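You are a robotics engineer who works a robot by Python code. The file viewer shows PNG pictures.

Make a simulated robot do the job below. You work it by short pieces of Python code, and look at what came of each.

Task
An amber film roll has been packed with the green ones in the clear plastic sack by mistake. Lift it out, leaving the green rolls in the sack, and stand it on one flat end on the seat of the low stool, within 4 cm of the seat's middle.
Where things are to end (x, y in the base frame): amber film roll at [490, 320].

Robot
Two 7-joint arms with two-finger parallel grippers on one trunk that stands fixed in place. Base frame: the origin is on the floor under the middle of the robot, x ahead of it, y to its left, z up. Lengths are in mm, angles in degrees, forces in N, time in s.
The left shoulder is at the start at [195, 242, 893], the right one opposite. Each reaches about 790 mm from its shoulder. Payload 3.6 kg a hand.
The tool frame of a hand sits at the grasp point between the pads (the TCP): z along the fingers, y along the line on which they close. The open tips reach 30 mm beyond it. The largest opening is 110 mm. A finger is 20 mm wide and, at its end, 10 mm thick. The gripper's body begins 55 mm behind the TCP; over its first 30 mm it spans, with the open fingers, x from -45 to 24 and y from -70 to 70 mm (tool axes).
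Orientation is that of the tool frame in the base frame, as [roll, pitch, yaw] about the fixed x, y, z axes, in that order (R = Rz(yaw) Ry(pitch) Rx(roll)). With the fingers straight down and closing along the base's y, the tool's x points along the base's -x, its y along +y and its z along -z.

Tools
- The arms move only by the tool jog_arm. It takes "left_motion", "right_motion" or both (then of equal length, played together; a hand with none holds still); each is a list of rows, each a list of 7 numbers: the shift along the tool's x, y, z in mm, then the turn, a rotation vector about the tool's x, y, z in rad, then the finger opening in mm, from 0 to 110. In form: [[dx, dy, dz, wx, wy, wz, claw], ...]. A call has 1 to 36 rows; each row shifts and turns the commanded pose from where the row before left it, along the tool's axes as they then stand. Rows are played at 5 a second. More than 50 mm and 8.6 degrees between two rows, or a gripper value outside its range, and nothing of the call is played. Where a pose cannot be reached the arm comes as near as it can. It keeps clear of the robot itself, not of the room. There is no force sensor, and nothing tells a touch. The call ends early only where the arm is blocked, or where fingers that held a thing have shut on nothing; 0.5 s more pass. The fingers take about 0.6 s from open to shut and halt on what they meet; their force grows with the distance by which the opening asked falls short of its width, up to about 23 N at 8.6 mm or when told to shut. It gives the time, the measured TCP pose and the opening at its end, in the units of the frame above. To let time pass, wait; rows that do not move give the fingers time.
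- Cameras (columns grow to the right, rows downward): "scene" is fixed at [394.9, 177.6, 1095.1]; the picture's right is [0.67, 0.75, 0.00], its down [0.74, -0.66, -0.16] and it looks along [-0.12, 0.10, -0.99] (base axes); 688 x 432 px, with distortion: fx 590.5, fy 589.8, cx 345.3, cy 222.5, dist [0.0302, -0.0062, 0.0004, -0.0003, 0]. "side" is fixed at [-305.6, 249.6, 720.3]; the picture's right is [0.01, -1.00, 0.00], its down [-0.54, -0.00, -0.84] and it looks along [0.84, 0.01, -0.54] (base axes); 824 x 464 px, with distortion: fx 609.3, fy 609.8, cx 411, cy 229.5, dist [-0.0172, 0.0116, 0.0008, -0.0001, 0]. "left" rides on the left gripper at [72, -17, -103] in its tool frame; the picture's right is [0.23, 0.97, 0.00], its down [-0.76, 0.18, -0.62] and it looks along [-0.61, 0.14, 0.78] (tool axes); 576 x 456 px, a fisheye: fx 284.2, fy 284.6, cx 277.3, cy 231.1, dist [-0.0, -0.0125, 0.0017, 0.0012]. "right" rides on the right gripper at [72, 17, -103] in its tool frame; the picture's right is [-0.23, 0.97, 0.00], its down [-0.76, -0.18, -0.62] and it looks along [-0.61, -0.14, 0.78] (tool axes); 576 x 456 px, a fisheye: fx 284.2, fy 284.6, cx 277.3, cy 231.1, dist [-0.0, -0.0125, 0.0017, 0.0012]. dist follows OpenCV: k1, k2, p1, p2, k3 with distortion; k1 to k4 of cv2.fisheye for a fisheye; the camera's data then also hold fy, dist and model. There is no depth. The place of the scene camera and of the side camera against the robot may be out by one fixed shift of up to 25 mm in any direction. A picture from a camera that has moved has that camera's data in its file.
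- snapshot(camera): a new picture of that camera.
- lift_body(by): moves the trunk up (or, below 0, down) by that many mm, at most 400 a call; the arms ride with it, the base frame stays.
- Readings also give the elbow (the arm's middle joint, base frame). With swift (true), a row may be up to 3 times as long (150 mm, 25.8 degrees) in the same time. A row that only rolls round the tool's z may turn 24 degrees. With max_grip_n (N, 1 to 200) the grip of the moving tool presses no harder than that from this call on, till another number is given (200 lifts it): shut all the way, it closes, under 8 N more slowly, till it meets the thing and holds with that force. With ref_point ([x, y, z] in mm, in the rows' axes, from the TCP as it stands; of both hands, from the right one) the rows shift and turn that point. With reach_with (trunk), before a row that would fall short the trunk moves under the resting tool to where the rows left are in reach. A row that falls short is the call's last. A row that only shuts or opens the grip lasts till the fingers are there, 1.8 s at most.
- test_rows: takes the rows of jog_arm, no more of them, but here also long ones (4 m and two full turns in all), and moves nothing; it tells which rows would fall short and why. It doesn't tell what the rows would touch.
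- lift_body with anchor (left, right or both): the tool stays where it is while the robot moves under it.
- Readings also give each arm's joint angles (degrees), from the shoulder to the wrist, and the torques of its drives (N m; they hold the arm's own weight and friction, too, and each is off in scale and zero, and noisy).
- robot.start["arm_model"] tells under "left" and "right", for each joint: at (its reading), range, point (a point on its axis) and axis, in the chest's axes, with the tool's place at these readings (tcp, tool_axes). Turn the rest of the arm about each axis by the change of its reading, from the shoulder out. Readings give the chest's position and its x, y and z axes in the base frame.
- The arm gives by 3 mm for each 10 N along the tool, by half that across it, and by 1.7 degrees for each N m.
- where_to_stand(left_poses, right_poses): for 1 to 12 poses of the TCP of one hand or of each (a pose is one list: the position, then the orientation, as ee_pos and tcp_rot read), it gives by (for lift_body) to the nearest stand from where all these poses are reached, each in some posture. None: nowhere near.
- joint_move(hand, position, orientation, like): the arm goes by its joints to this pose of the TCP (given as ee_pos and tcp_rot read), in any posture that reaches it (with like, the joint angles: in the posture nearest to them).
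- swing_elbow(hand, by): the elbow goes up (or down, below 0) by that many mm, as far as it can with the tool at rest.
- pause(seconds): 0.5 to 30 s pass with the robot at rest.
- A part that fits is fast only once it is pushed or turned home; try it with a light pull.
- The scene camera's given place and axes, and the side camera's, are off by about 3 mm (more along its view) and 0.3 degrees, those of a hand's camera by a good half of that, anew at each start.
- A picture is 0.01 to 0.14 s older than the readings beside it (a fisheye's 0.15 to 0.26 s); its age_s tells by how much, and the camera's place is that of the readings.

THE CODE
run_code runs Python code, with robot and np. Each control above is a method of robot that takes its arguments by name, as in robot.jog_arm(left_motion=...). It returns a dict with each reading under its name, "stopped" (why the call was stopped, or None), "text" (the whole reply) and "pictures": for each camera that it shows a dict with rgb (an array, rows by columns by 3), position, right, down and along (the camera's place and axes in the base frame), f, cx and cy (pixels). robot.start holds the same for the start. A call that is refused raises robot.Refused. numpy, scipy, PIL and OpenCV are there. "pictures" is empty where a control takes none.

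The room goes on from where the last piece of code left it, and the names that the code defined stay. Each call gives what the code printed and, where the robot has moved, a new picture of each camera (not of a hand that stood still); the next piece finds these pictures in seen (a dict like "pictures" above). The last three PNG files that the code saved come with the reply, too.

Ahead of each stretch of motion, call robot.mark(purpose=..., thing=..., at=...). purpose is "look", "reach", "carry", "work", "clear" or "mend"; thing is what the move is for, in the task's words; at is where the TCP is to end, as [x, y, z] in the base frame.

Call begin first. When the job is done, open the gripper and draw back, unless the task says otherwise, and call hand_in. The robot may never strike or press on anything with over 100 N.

Request:
begin()

```text
The code runs in /workdir/runs/start0.
t: 0.0
left_ee_pos: [290.8, 408.3, 429.7]
left_tcp_rot: [180.0, 0.0, 179.9]
left_width: 109.8
left_joint angles: [-24.0, 41.8, 13.7, 123.9, 61.9, -84.4, 38.2]
left_joint torques: [-1.95, 4.75, 3.77, 3.96, 0.07, 0.0, 0.0]
left_elbow: [28.5, 456.7, 731.9]
right_ee_pos: [466.2, 18.8, 446.3]
right_tcp_rot: [-179.9, 0.0, 180.0]
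right_width: 110.0
right_joint angles: [107.8, -1.6, -127.8, 93.1, -124.1, 63.6, -93.0]
right_joint torques: [10.3, -0.52, 5.22, 0.45, 0.08, 0.07, 0.03]
right_elbow: [493.5, -211.7, 811.9]
trunk travel left (down, up): [-16.0, 747.0]
chest position: [178.7, 0.6, 903.4]
chest axes: [[0.8693, -0.0003, -0.4943], [0.0002, 1.0, -0.0002], [0.4943, 0.0001, 0.8693]]
at 0 s; pictures: scene, right, left, side
```

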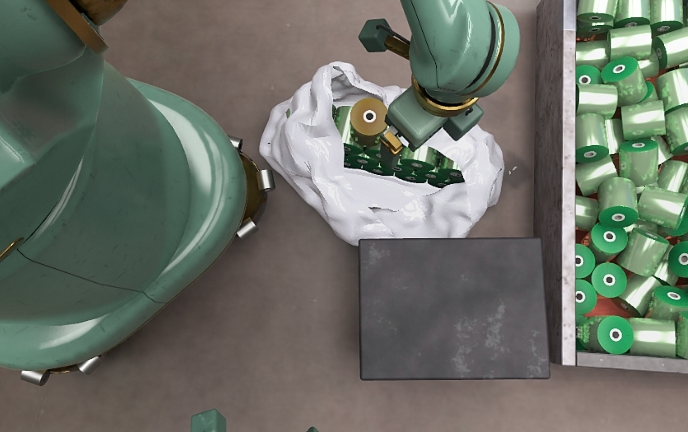

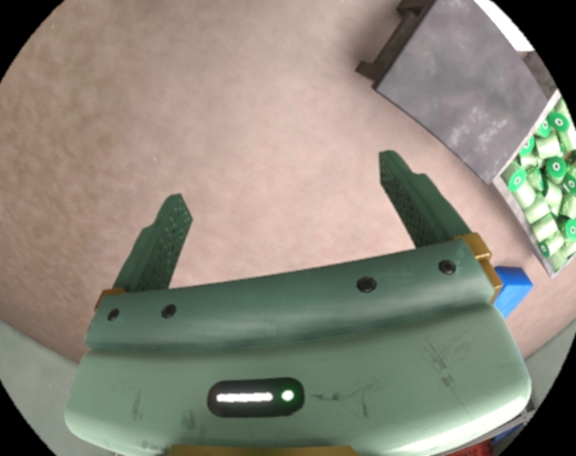

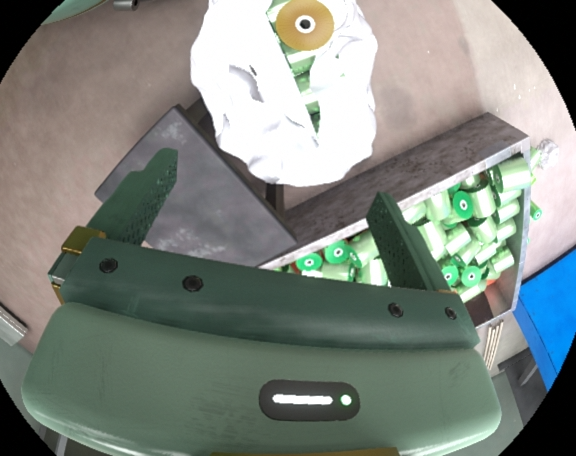

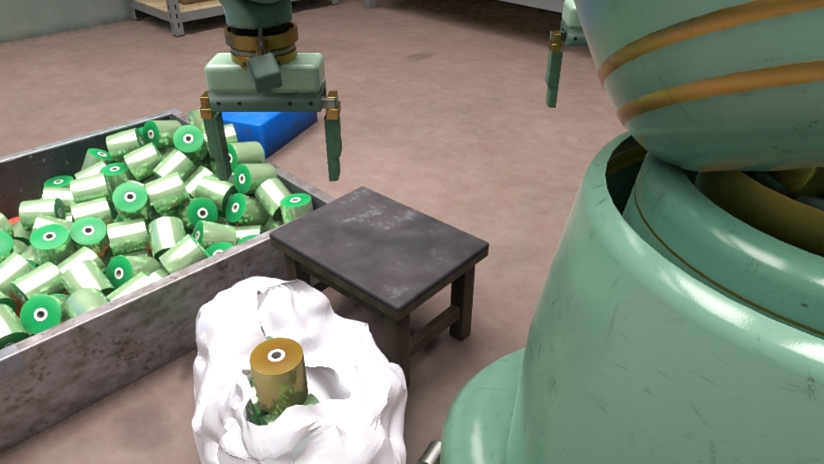

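```python
import cv2
from PIL import Image
S=robot.start
print(S.keys())
for k,p in S['pictures'].items():
    print(k,{a:(b if a!='rgb' else b.shape) for a,b in p.items()})
def crop(p,box,sc,name):
    im=Image.fromarray(p['rgb']).crop(box)
    im=im.resize((im.width*sc,im.height*sc),Image.BICUBIC); im.save(name)
P=S['pictures']
crop(P['scene'],(250,50,510,250),5,'a.png')
crop(P['side'],(180,260,420,464),5,'b.png')
crop(P['left'],(180,0,400,200),5,'c.png')
print(S['arm_model'])
```

```text
dict_keys(['stopped', 'text', 't', 'left_ee_pos', 'left_tcp_rot', 'left_width', 'left_joint angles', 'left_joint torques', 'left_elbow', 'right_ee_pos', 'right_tcp_rot', 'right_width', 'right_joint angles', 'right_joint torques', 'right_elbow', 'trunk travel left (down, up)', 'chest position', 'chest axes', 'pictures', 'arm_model'])
scene {'position': array([ 394.9,  177.6, 1095.1]), 'right': array([0.6651, 0.7467, 0.    ]), 'down': array([ 0.7376, -0.657 , -0.1561]), 'along': array([-0.1166,  0.1038, -0.9877]), 'f': 590.5, 'cx': 345.3, 'cy': 222.5, 'fy': 589.8, 'dist': array([ 0.0302, -0.0062,  0.0004, -0.0003,  0.    ]), 'model': 'radial', 'age_s': 0.024, 'rgb': (432, 688, 3)}
right {'position': array([395.6,  34.1, 549.5]), 'right': array([ 2.284e-01,  9.736e-01, -7.000e-04]), 'down': array([ 0.7612, -0.1781,  0.6236]), 'along': array([ 0.6069, -0.143 , -0.7818]), 'f': 284.2, 'cx': 277.3, 'cy': 231.1, 'fy': 284.6, 'dist': array([-0.    , -0.0125,  0.0017,  0.0012]), 'model': 'fisheye', 'age_s': 0.173, 'rgb': (456, 576, 3)}
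left {'position': array([217.8, 391.2, 532. ]), 'right': array([-0.2258,  0.9742,  0.0011]), 'down': array([0.7631, 0.1763, 0.6219]), 'along': array([ 0.6056,  0.1413, -0.7831]), 'f': 284.2, 'cx': 277.3, 'cy': 231.1, 'fy': 284.6, 'dist': array([-0.    , -0.0125,  0.0017,  0.0012]), 'model': 'fisheye', 'age_s': 0.243, 'rgb': (456, 576, 3)}
side {'position': array([-305.6,  249.6,  720.3]), 'right': array([ 0.0068, -1.    ,  0.    ]), 'down': array([-0.5355, -0.0036, -0.8445]), 'along': array([ 0.8445,  0.0057, -0.5355]), 'f': 609.3, 'cx': 411.0, 'cy': 229.5, 'fy': 609.8, 'dist': array([-0.0172,  0.0116,  0.0008, -0.0001,  0.    ]), 'model': 'radial', 'age_s': 0.024, 'rgb': (464, 824, 3)}
{'left': {'at': [-24.02, 41.81, 13.73, 123.93, 61.88, -84.41, 38.17], 'range': [[-66.0, 170.0], [-23.0, 147.0], [-147.0, 147.0], [2.0, 144.0], [-164.0, 164.0], [-164.0, 164.0], [-172.0, 172.0]], 'point': [[19.2, 173.5, 0.1], [19.2, 241.5, 0.1], [-9.1, 303.9, -63.7], [-47.5, 454.7, -219.7], [49.0, 453.0, -224.3], [236.8, 408.8, -190.6], [263.9, 408.8, -238.4]], 'axis': [[0.0001, -1.0, -0.0002], [0.9137, 0.0002, -0.4064], [0.303, -0.6667, 0.6809], [-0.0463, -0.724, -0.6883], [-0.9589, 0.2253, -0.1725], [-0.7123, -0.6807, 0.171], [-0.4935, 0.0001, 0.8698]], 'slides': [False, False, False, False, False, False, False], 'tcp': [330.6, 408.8, -355.8], 'tool_axes': [[-0.8698, 0.0, -0.4935], [0.0, 1.0, -0.0001], [0.4935, -0.0001, -0.8698]]}, 'right': {'at': [107.79, -1.59, -127.84, 93.05, -124.1, 63.59, -93.0], 'range': [[-66.0, 170.0], [-23.0, 147.0], [-147.0, 147.0], [2.0, 144.0], [-164.0, 164.0], [-164.0, 164.0], [-172.0, 172.0]], 'point': [[19.3, -173.9, 0.0], [19.3, -241.9, 0.0], [108.4, -239.3, 28.6], [321.1, -210.2, 78.3], [359.7, -135.6, 30.4], [382.4, 18.5, -88.3], [409.6, 18.4, -136.1]],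 'axis': [[0.0001, -1.0, -0.0002], [0.3062, 0.0002, -0.952], [0.9516, 0.0278, 0.3061], [-0.2581, 0.6131, 0.7466], [0.116, 0.7869, -0.6061], [-0.5045, 0.0459, -0.8622], [0.4943, -0.0007, -0.8693]], 'slides': [False, False, False, False, False, False, False], 'tcp': [476.3, 18.3, -253.5], 'tool_axes': [[-0.8693, 0.0011, -0.4943], [0.0013, 1.0, -0.0001], [0.4943, -0.0007, -0.8693]]}}
at 0 s; pictures: a.png, b.png, c.png
```

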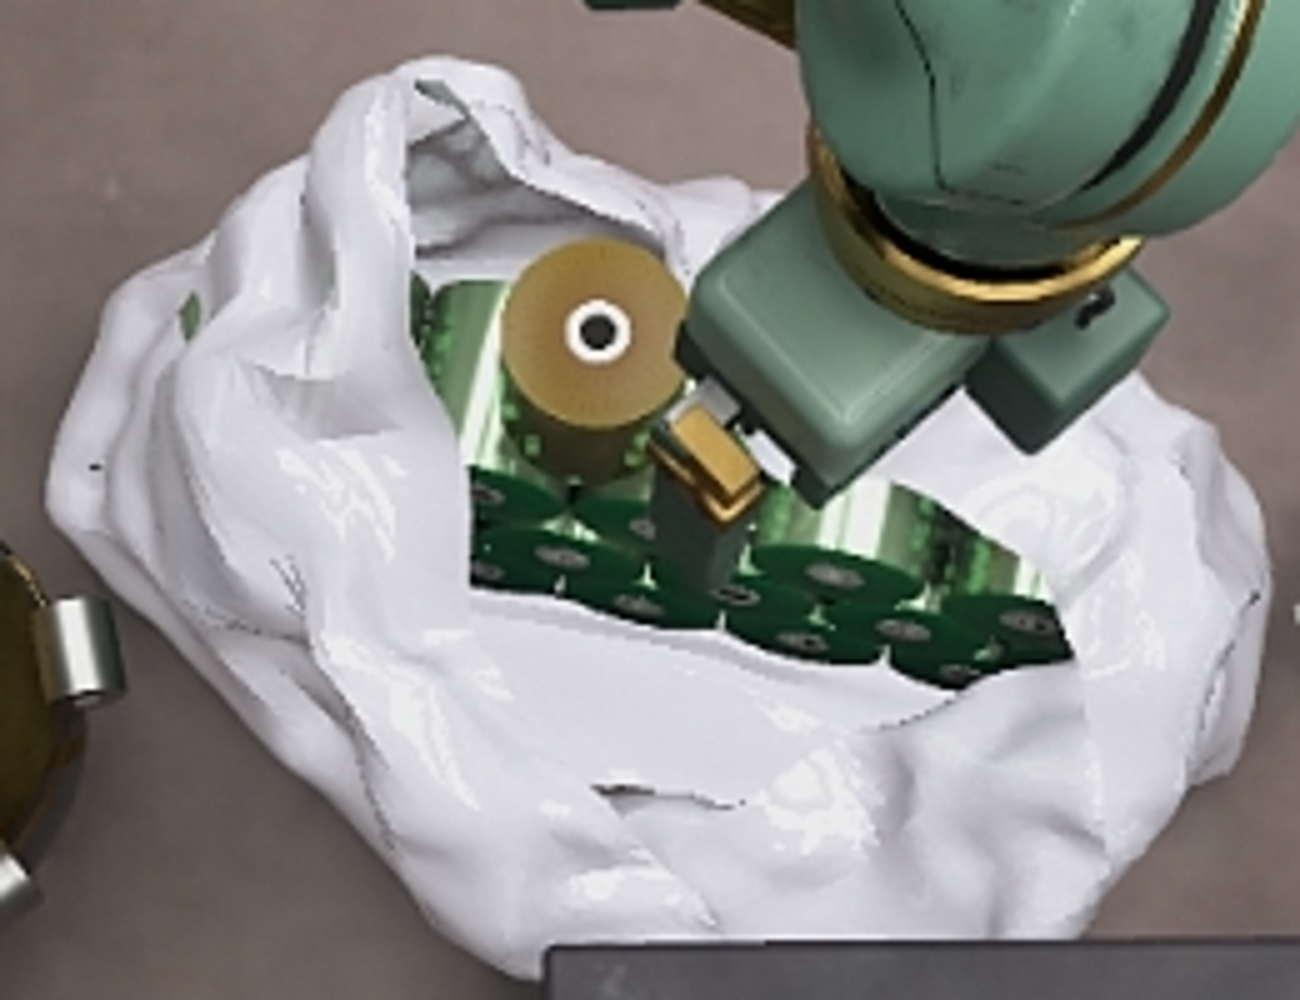

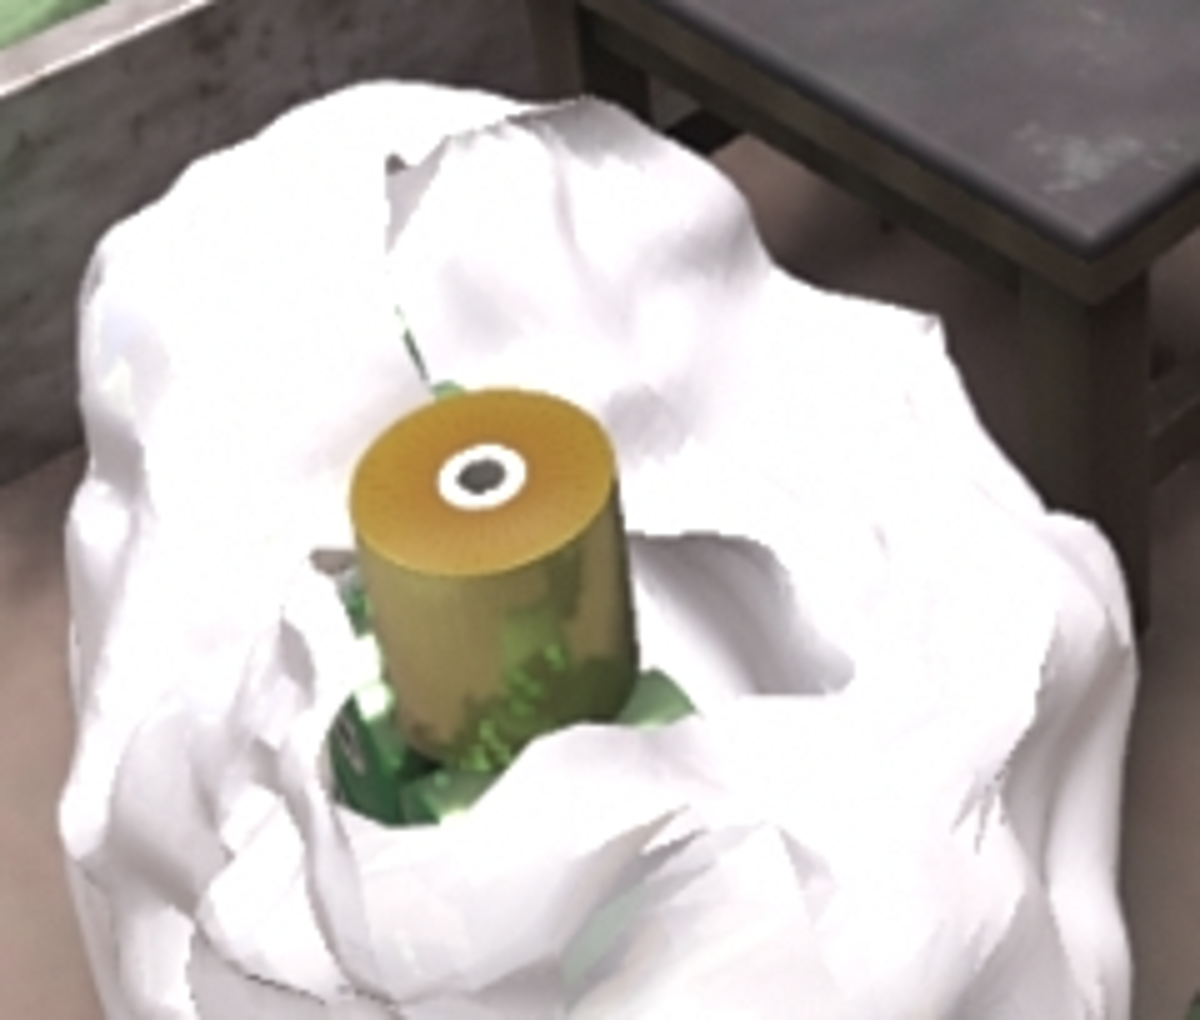

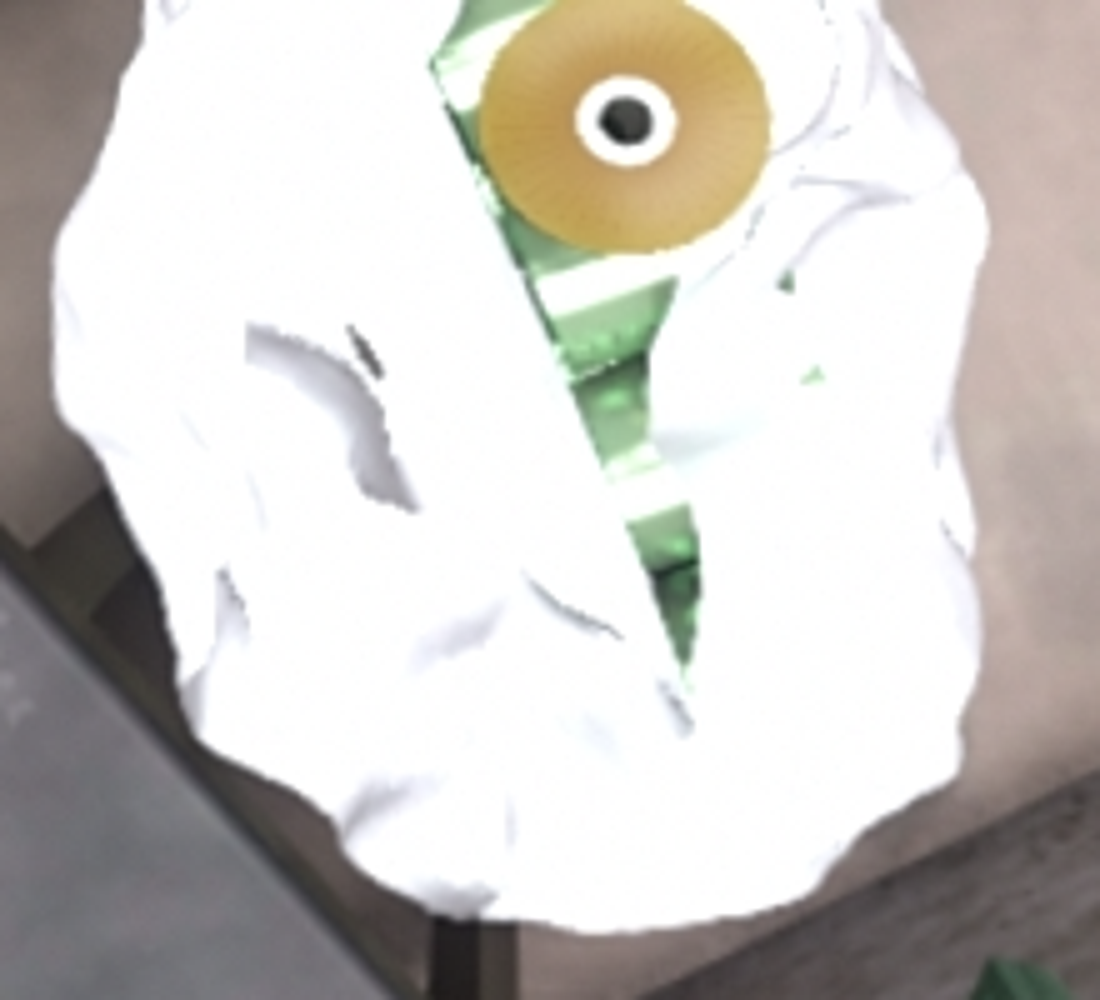

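```python
from scipy.spatial.transform import Rotation as Rot
from scipy.optimize import least_squares
np.set_printoptions(precision=2,suppress=True)
def KK(p): return np.array([[p['f'],0,p['cx']],[0,p['fy'],p['cy']],[0,0,1.]])
def RR(p): return np.array([p['right'],p['down'],p['along']]).T
def ray(p,uv):
    uv=np.array(uv,float).reshape(-1,1,2)
    if p['model']=='fisheye': n=cv2.fisheye.undistortPoints(uv,KK(p),np.array(p['dist'],float))
    else: n=cv2.undistortPoints(uv,KK(p),np.array(p['dist'],float))
    n=n.reshape(-1,2); d=np.c_[n,np.ones(len(n))]@RR(p).T
    d/=np.linalg.norm(d,axis=1)[:,None]
    return d if len(d)>1 else d[0]
def proj(p,X,sh=0):
    X=np.array(X,float).reshape(-1,3)
    c=((X-(p['position']+sh))@RR(p)).reshape(-1,1,3)
    if p['model']=='fisheye': u,_=cv2.fisheye.projectPoints(c,np.zeros(3),np.zeros(3),KK(p),np.array(p['dist'],float))
    else: u,_=cv2.projectPoints(c,np.zeros(3),np.zeros(3),KK(p),np.array(p['dist'],float))
    u=u.reshape(-1,2)
    return u if len(u)>1 else u[0]
def tri(obs):
    A=np.zeros((3,3));b=np.zeros(3)
    for p,uv in obs:
        d=ray(p,uv);M=np.eye(3)-np.outer(d,d);A+=M;b+=M@p['position']
    X=np.linalg.solve(A,b)
    return X,[np.linalg.norm(np.cross(X-p['position'],ray(p,uv))).round(1) for p,uv in obs]
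def atz(p,uv,z):
    d=ray(p,uv); return p['position']+d*(z-p['position'][2])/d[2]
def un(box,sc,xy): return (box[0]+(xy[0]+.5)/sc-.5,box[1]+(xy[1]+.5)/sc-.5)
a=un((250,50),5,(597,331)); b=un((180,260),5,(482,476)); c=un((180,0),5,(625,120))
print(tri([(P['scene'],a),(P['side'],b)]))
print(tri([(P['scene'],a),(P['left'],c)]))
print(tri([(P['side'],b),(P['left'],c)]))
for s,d in [((360,239),(397,310)),((541,238),(270,233)),((550,378),(363,187)),((361,379),(489,243))]:
    print(tri([(P['scene'],s),(P['side'],d)]))
crop(P['scene'],(340,220,570,400),5,'a.png')
crop(P['side'],(180,20,510,340),4,'b.png')
crop(P['left'],(60,80,320,290),5,'c.png')
```

```text
(array([194.94, 404.11, 235.88]), [np.float64(0.4), np.float64(0.4)])
(array([189.29, 413.72, 203.47]), [np.float64(2.4), np.float64(2.4)])
(array([194.68, 408.74, 235.71]), [np.float64(4.2), np.float64(4.2)])
(array([322.84, 272.25, 194.72]), [np.float64(0.3), np.float64(0.3)])
(array([505.62, 478.88, 198.44]), [np.float64(0.1), np.float64(0.1)])
(array([662.19, 342.68, 196.91]), [np.float64(0.0), np.float64(0.0)])
(array([478.82, 134.08, 198.74]), [np.float64(0.3), np.float64(0.3)])
at 0 s; pictures: a.png, b.png, c.png
```

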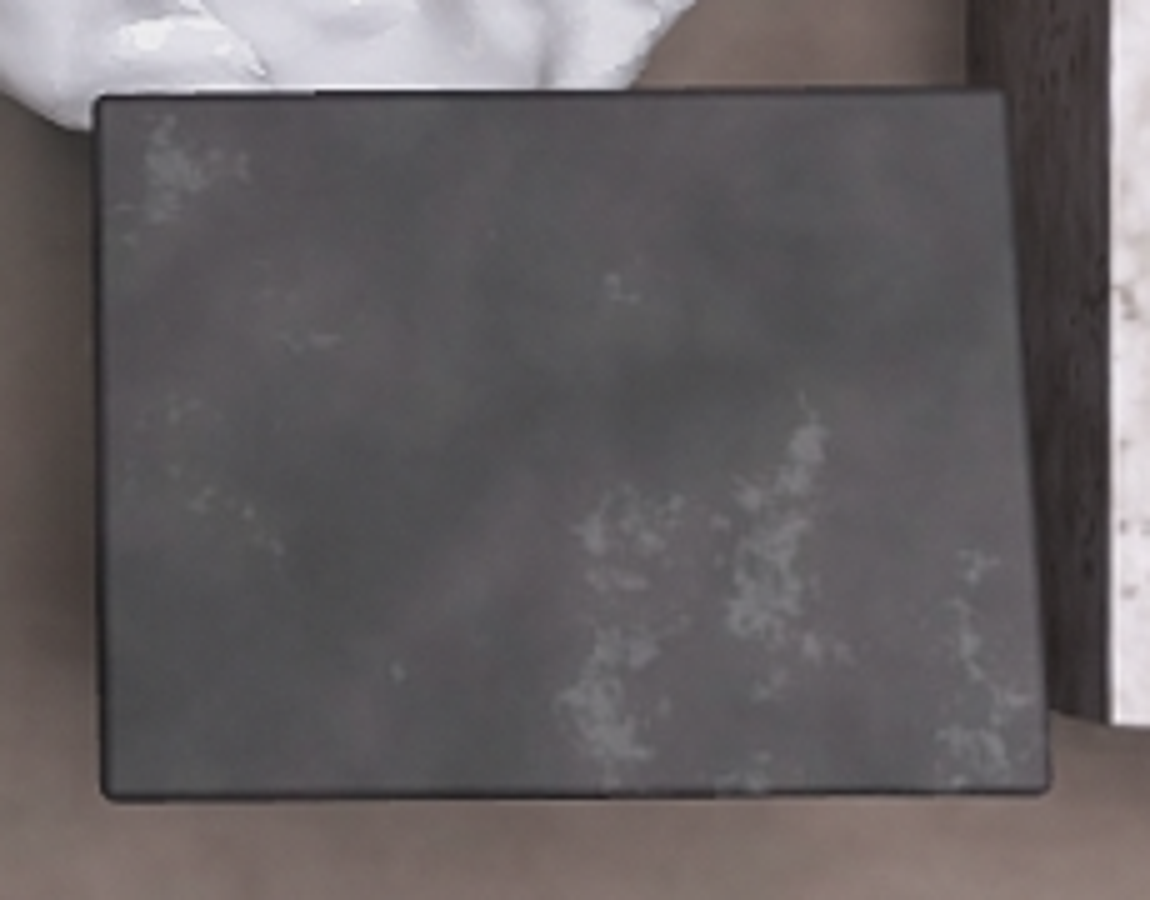

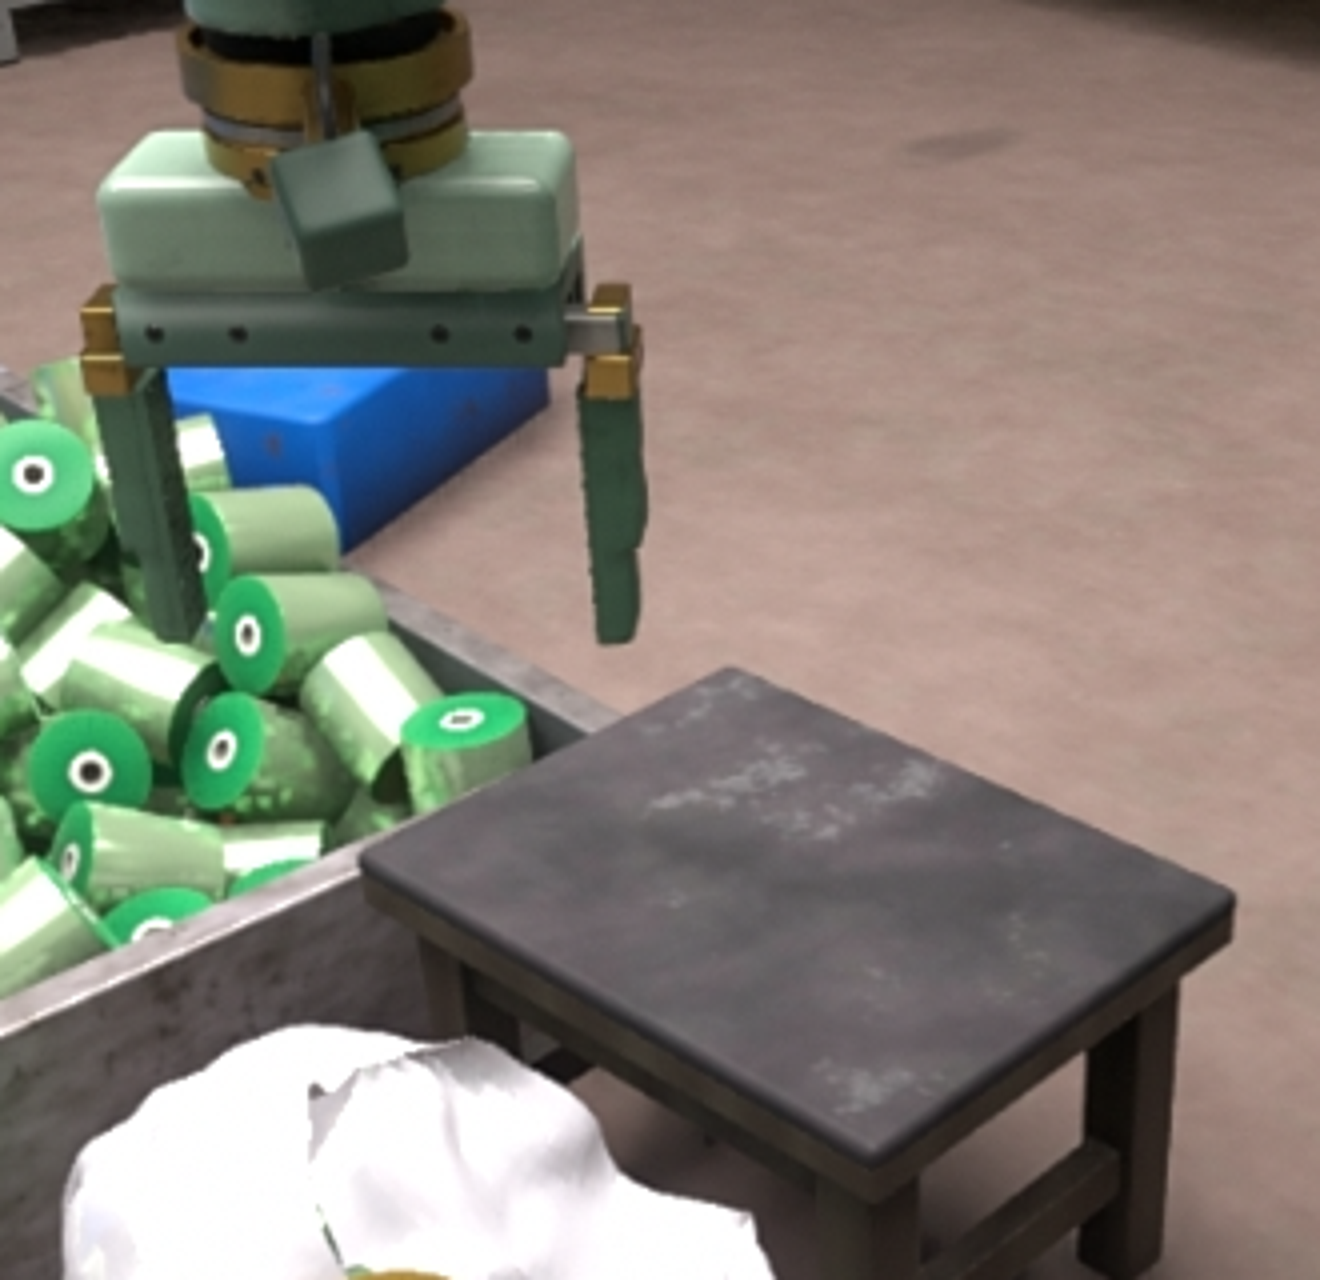

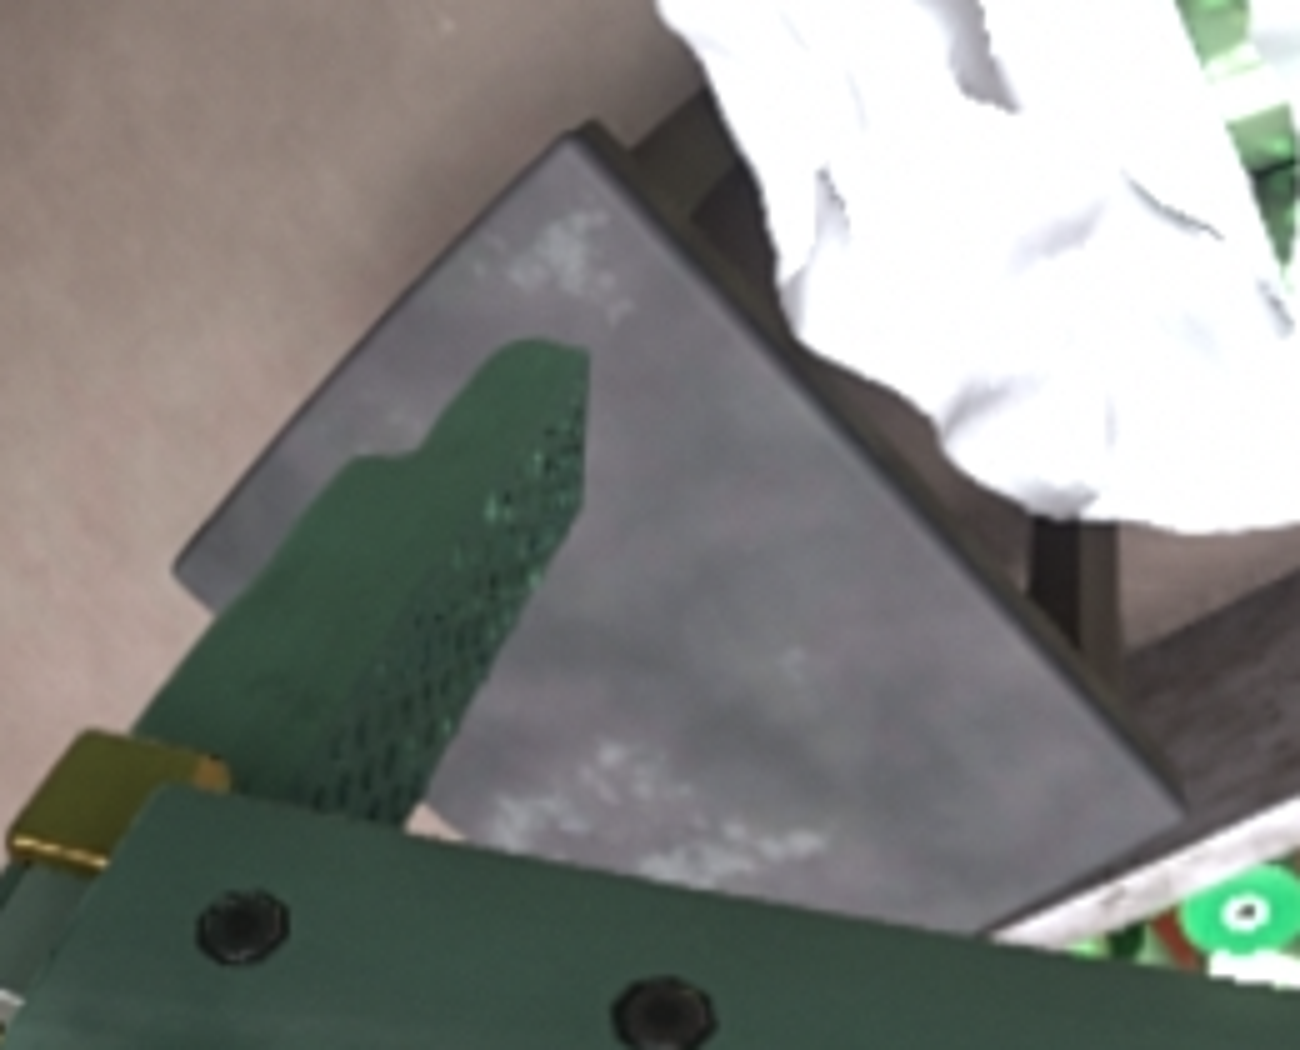

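```python
crop(P['right'],(340,0,576,220),5,'c.png')
crop(P['side'],(500,0,620,130),8,'a.png')
def pose(r,h):
    return np.array(r[h+'_ee_pos']),Rot.from_euler('xyz',r[h+'_tcp_rot'],degrees=True).as_matrix()
for h in ['left','right']:
    t,R=pose(S,h)
    for y in (60,-60):
        print(h,y,[(n,proj(P[n],t+R@np.array([0,y,30]))) for n in ['side','scene',h]])
print(un((180,20),4,(180,635)),un((180,20),4,(617,636)))
```

```text
left 60 [('side', array([218.06, 185.05])), ('scene', array([465.34,  93.49])), ('left', array([377.35, 208.99]))]
left -60 [('side', array([325.71, 185.39])), ('scene', array([393.23, 156.26])), ('left', array([168.07, 167.02]))]
right 60 [('side', array([542.64, 112.92])), ('scene', array([321.28, 425.5 ])), ('right', array([389.04, 161.1 ]))]
right -60 [('side', array([632.28, 113.19])), ('scene', array([237.28, 503.65])), ('right', array([178.8 , 203.76]))]
(224.625, 178.375) (333.875, 178.625)
at 0 s; pictures: c.png, a.png
```

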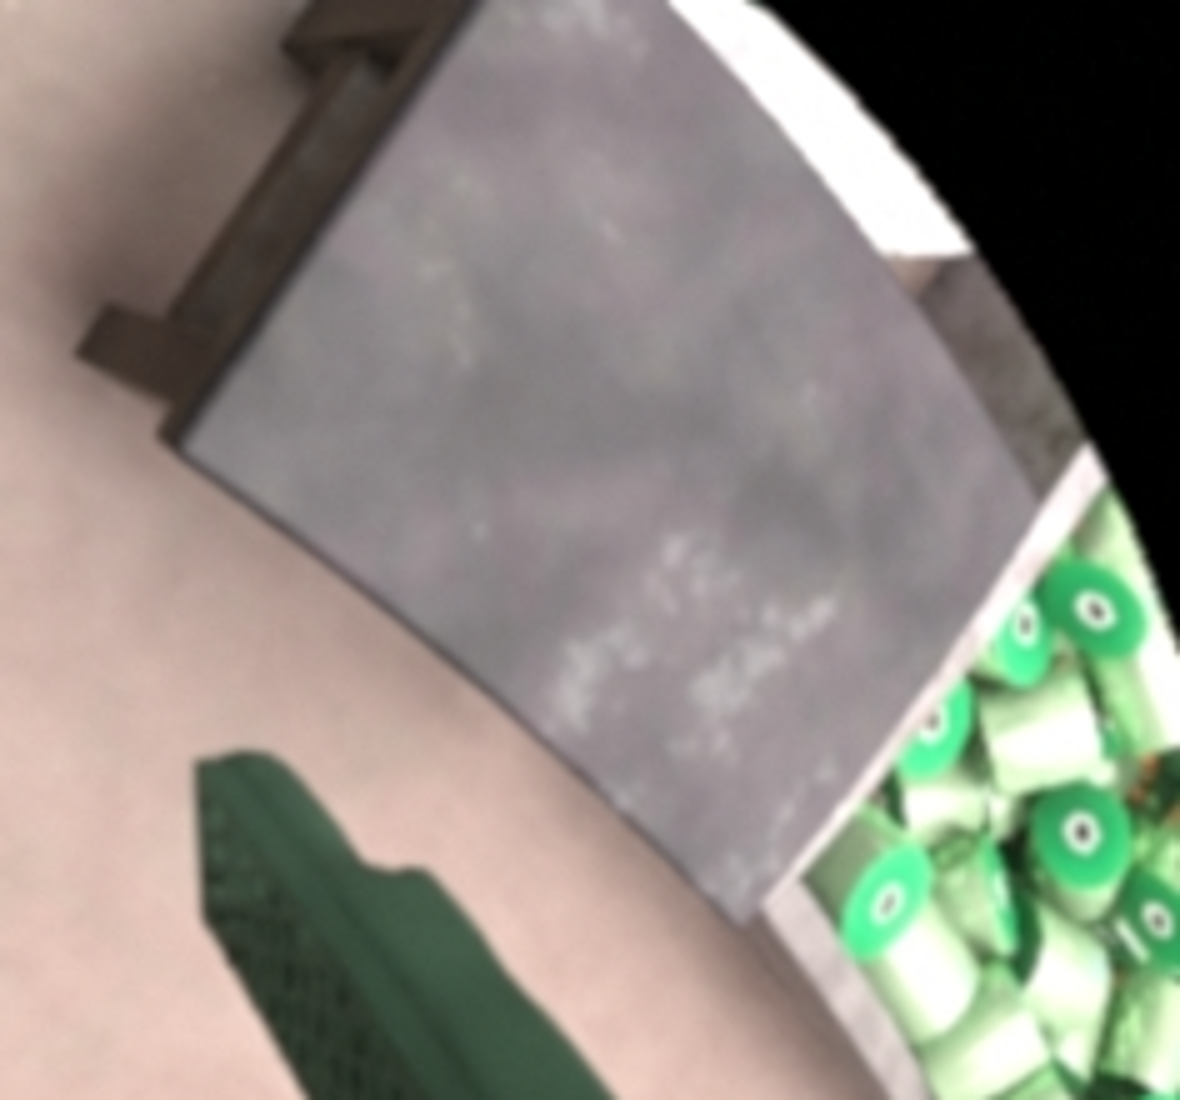

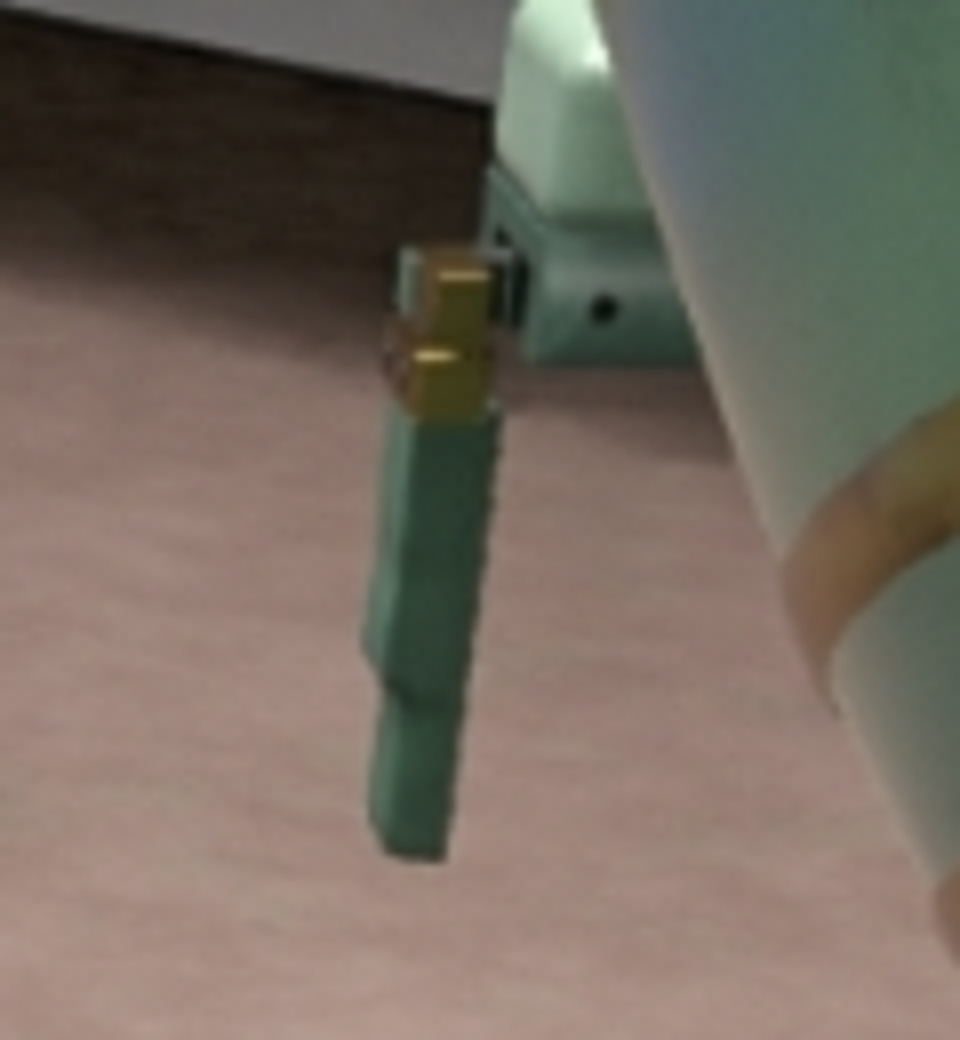

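```python
sc_=lambda xy:un((340,220),5,xy); sd_=lambda xy:un((180,20),4,xy); lf_=lambda xy:un((60,80),5,xy); rt_=lambda xy:un((340,0),5,xy)
pts={'roll':{'scene':a,'side':b,'left':c},
 'c0':{'scene':sc_((97,97)),'side':sd_((874,1160)),'left':lf_((568,136))},
 'c1':{'scene':sc_((1005,91)),'side':sd_((358,860)),'left':lf_((1187,818)),'right':rt_((1042,502))},
 'c2':{'scene':sc_((1050,791)),'side':sd_((731,664)),'right':rt_((743,928))},
 'c3':{'scene':sc_((105,797)),'side':sd_((1238,896)),'left':lf_((172,572)),'right':rt_((178,449))}}
known=[]
t,R=pose(S,'left'); known+=[('side',t+R@[10,60,30],sd_((176,640))),('side',t+R@[10,-60,30],sd_((615,643)))]
t,R=pose(S,'right'); known+=[('side',t+R@[10,60,30],un((500,0),8,(417,859)))]
cams=['scene','side','left','right']
def adj(p,sh,dp,dr):
    q=dict(p); M=Rot.from_rotvec(np.radians(dr)).as_matrix()
    q['position']=p['position']+sh+dp
    for k in('right','down','along'): q[k]=M@p[k]
    return q
def mk(x):
    return {n:adj(P[n],x[:3] if i<2 else 0,x[3+6*i:6+6*i],x[6+6*i:9+6*i]) for i,n in enumerate(cams)}
def res(x):
    C=mk(x); r=list(x[:3]/15)
    for i in range(4):
        s=1 if i<2 else .55
        r+=list(x[3+6*i:6+6*i]/(2*s))+list(x[6+6*i:9+6*i]/(.2*s))
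    for j,(k,o) in enumerate(pts.items()):
        X=x[27+3*j:30+3*j]
        for n,uv in o.items(): r+=list((proj(C[n],X)-uv)/.7)
    for n,X,uv in known: r+=list((proj(C[n],X)-uv)/1.2)
    zs=x[27:].reshape(-1,3)[1:,2]; r+=list((zs-zs.mean())/.5)
    return np.array(r)
x0=np.r_[np.zeros(27),np.concatenate([tri([(P[n],uv) for n,uv in o.items()])[0] for o in pts.values()])]
f=least_squares(res,x0); X=f.x
print(f.cost,X[:3],X[3:27].reshape(4,6),X[27:].reshape(-1,3),X[30:].reshape(-1,3).mean(0),sep='\n')
C=mk(X)
crop(P['side'],(240,325,330,430),10,'a.png')
crop(P['scene'],(330,80,410,170),12,'b.png')
```

```text
3.803941126362483
[-1.09  9.48 -8.52]
[[ 0.09  0.23  0.35  0.03 -0.03  0.15]
 [-0.11 -0.07 -0.5   0.02  0.16  0.03]
 [-0.01  0.34  0.08  0.01 -0.   -0.01]
 [-0.22 -0.22 -0.16 -0.01  0.02 -0.04]]
[[192.98 414.2  224.87]
 [320.82 280.89 184.49]
 [503.73 490.94 184.41]
 [662.28 354.24 184.75]
 [479.04 143.66 184.5 ]]
[491.46 317.44 184.54]
at 0 s; pictures: a.png, b.png
```

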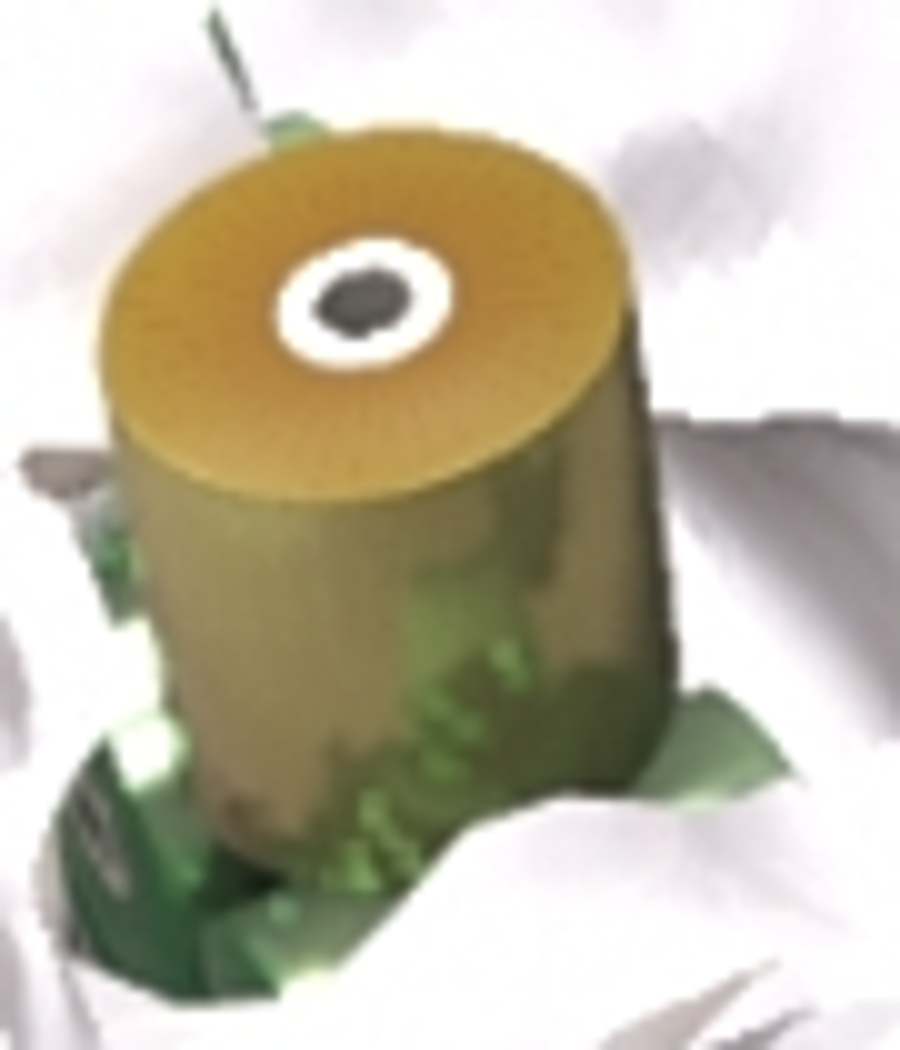

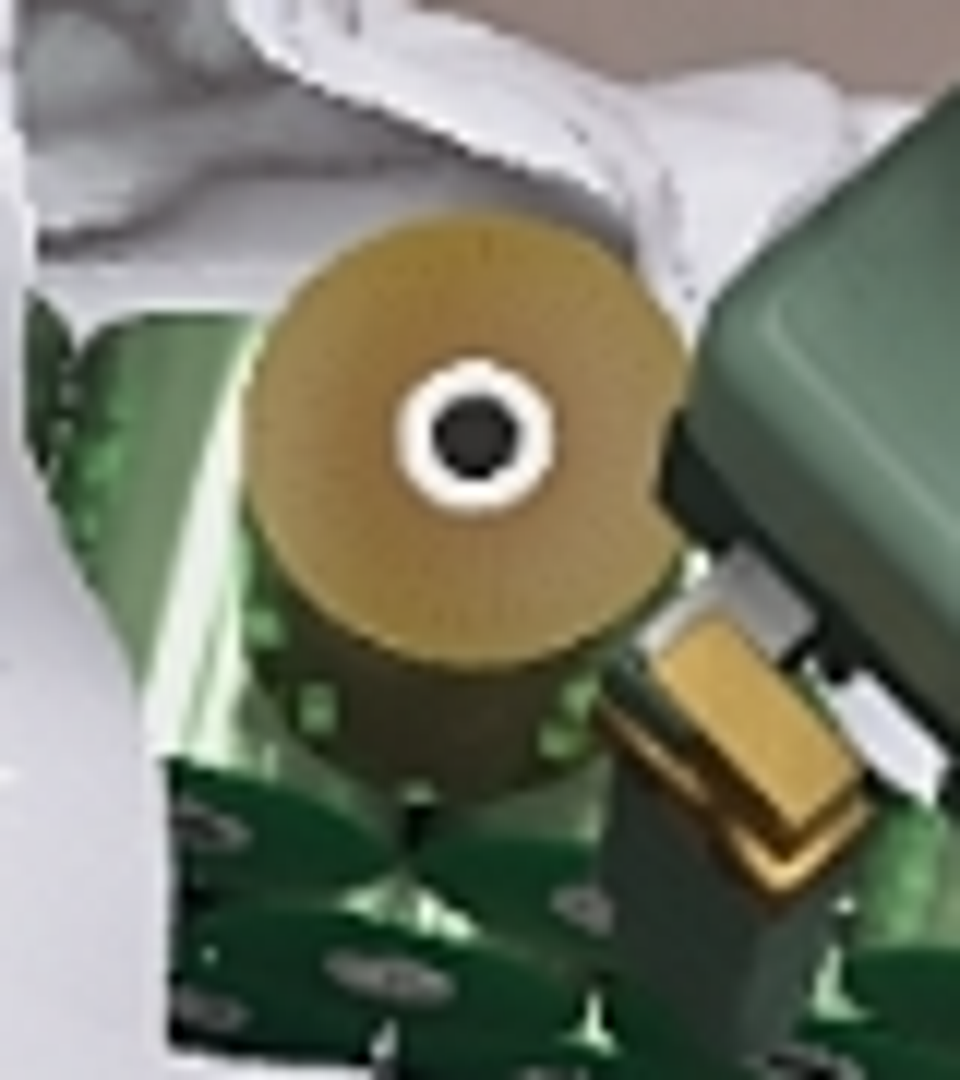

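```python
s2=lambda xy:un((240,325),10,xy); c2=lambda xy:un((330,80),12,xy); l2=lambda xy:un((180,0),5,xy)
top={'side':[s2(q) for q in [(98,350),(135,250),(230,168),(410,124),(550,158),(632,275),(590,380),(470,470),(320,502),(170,465)]],
 'scene':[c2(q) for q in [(243,440),(300,288),(470,210),(620,262),(620,615),(480,667),(315,600)]],
 'left':[l2(q) for q in [(480,120),(510,42),(735,35),(772,130),(735,212),(630,255),(520,210)]]}
bot={'side':[s2(q) for q in [(215,840),(280,880),(350,892),(635,782),(672,725)]],
 'scene':[c2(q) for q in [(275,700),(350,775),(465,803),(560,772)]]}
def cres(x,C,top,bot):
    c0=x[:3]; n=np.array([x[3],x[4],1.]); n/=np.linalg.norm(n); r=[]
    for cc,dd in((c0,top),(c0-n*x[6],bot)):
        for k,us in dd.items():
            for u in us:
                d=ray(C[k],u);o=C[k]['position'];Q=o+d*((cc-o)@n)/(d@n)
                r.append(np.linalg.norm(Q-cc)-x[5])
    return r
g=least_squares(cres,[193,414,225,0,0,29,65],args=(C,top,bot)); print(np.round(g.x,3).tolist(),g.cost)
# sack edge
for q in [(415,270),(470,460),(470,590),(520,180),(660,240),(900,480),(1070,660)]:
    print(q,atz(C['scene'],un((250,50),5,q),170))
for yaw in (180,150,135,210,225):
    r=robot.where_to_stand(left_poses=[[193,414,212,180,0,yaw],[193,414,330,180,0,yaw],[490,320,235,180,0,yaw],[490,320,330,180,0,yaw]])
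    print(yaw,r['text'])
```

```text
[193.147, 414.479, 224.133, -0.0, -0.005, 29.567, 63.044] 1.8299755687307449
(415, 270) [125.88 398.08 170.  ]
(470, 460) [185.46 369.15 170.  ]
(470, 590) [217.61 340.68 170.  ]
(520, 180) [125.57 443.95 170.  ]
(660, 240) [171.02 464.39 170.  ]
(900, 480) [281.94 467.96 170.  ]
(1070, 660) [361.14 468.11 170.  ]
180 by: 0.0
150 by: 0.0
135 by: 0.0
210 by: 0.0
225 by: 0.0
at 0 s; pictures: scene, side
```

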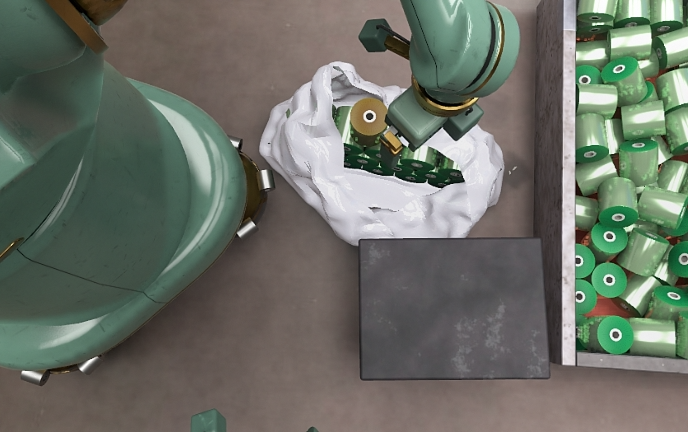

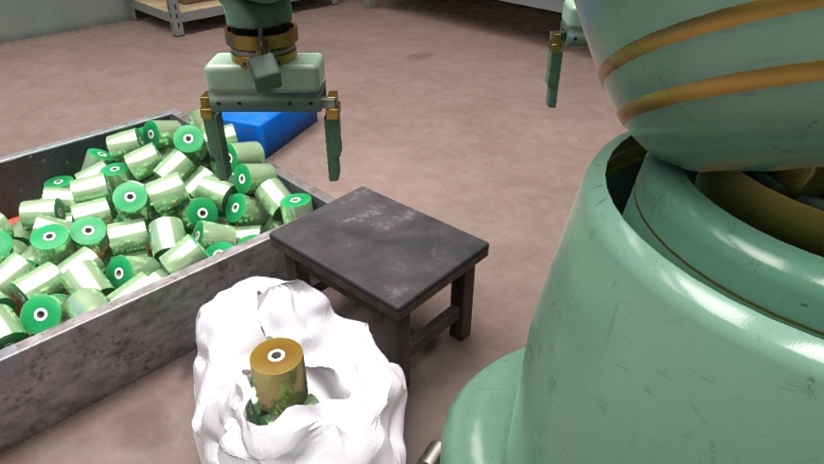

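```python
sA=lambda xy:un((250,50),5,xy); sB=lambda xy:un((180,260),5,xy)
def dens(q,n=30):
    q=np.array(q,float); return np.concatenate([np.linspace(q[i],q[i+1],n) for i in range(len(q)-1)])
def match(c1,p1,c2_,curve):
    for u in p1:
        o=[tri([(C[c1],u),(C[c2_],v)]) for v in dens(curve)]
        i=int(np.argmin([k[1][0] for k in o])); Q=o[i][0]
        print(Q,o[i][1][0],'dist',np.linalg.norm(Q[:2]-[193,414.4]).round(),'ang',np.degrees(np.arctan2(Q[1]-414.4,Q[0]-193)).round())
print('near flap')
match('scene',[sA(q) for q in [(410,160),(413,270),(415,340),(440,400),(468,460),(470,520),(470,585)]],'side',[sB(q) for q in [(335,795),(400,826),(470,815),(530,745),(600,725),(700,712),(750,695),(840,692)]])
print('far flap')
match('scene',[sA(q) for q in [(470,115),(520,180),(600,210),(660,240)]],'side',[sB(q) for q in [(310,555),(280,620),(320,690),(325,770),(335,800),(350,900),(380,980)]])
print('high pts')
for q in [(390,80),(590,98),(935,318),(110,240)]:
    print(q,[atz(C['side'],sB(q),z) for z in (140,170,200,230)])
# top-down rectifications at z=175
ims=[]
xs,ys=np.meshgrid(np.linspace(420,60,720),np.linspace(560,240,640),indexing='ij')
for n in ['scene','left']:
    u=proj(C[n],np.c_[xs.ravel(),ys.ravel(),np.full(xs.size,170)]).reshape(720,640,2).astype(np.float32)
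    im=cv2.remap(P[n]['rgb'],u[...,0],u[...,1],cv2.INTER_CUBIC)
    cv2.circle(im,(int((560-414.4)*2),int((420-193)*2)),59,(255,0,0),1); ims.append(im)
Image.fromarray(np.hstack(ims)).save('a.png')
```

```text
near flap
[109.47 411.54 209.47] 0.0 dist 84.0 ang -178.0
[135.73 389.46 205.11] 0.1 dist 62.0 ang -156.0
[150.13 377.34 193.82] 0.0 dist 57.0 ang -139.0
[165.94 373.55 177.45] 0.1 dist 49.0 ang -124.0
[182.7  370.82 159.77] 0.1 dist 45.0 ang -103.0
[196.31 359.34 150.84] 0.1 dist 55.0 ang -87.0
[209.9  347.4  136.51] 0.0 dist 69.0 ang -76.0
far flap
[114.82 431.9  221.91] 0.0 dist 80.0 ang 167.0
[131.44 438.37 190.07] 0.0 dist 66.0 ang 159.0
[158.07 448.33 198.61] 0.1 dist 49.0 ang 136.0
[175.86 458.39 189.95] 0.0 dist 47.0 ang 111.0
high pts
(390, 80) [array([453.42, 504.01, 140.  ]), array([413.49, 491.14, 170.  ]), array([373.57, 478.28, 200.  ]), array([333.65, 465.41, 230.  ])]
(590, 98) [array([444.63, 440.  , 140.  ]), array([405.17, 430.5 , 170.  ]), array([365.71, 421.  , 200.  ]), array([326.25, 411.49, 230.  ])]
(935, 318) [array([343.59, 326.27, 140.  ]), array([309.43, 322.74, 170.  ]), array([275.28, 319.21, 200.  ]), array([241.13, 315.68, 230.  ])]
(110, 240) [array([375.65, 568.67, 140.  ]), array([339.81, 552.41, 170.  ]), array([303.98, 536.15, 200.  ]), array([268.14, 519.88, 230.  ])]
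at 0 s; pictures: a.png
```

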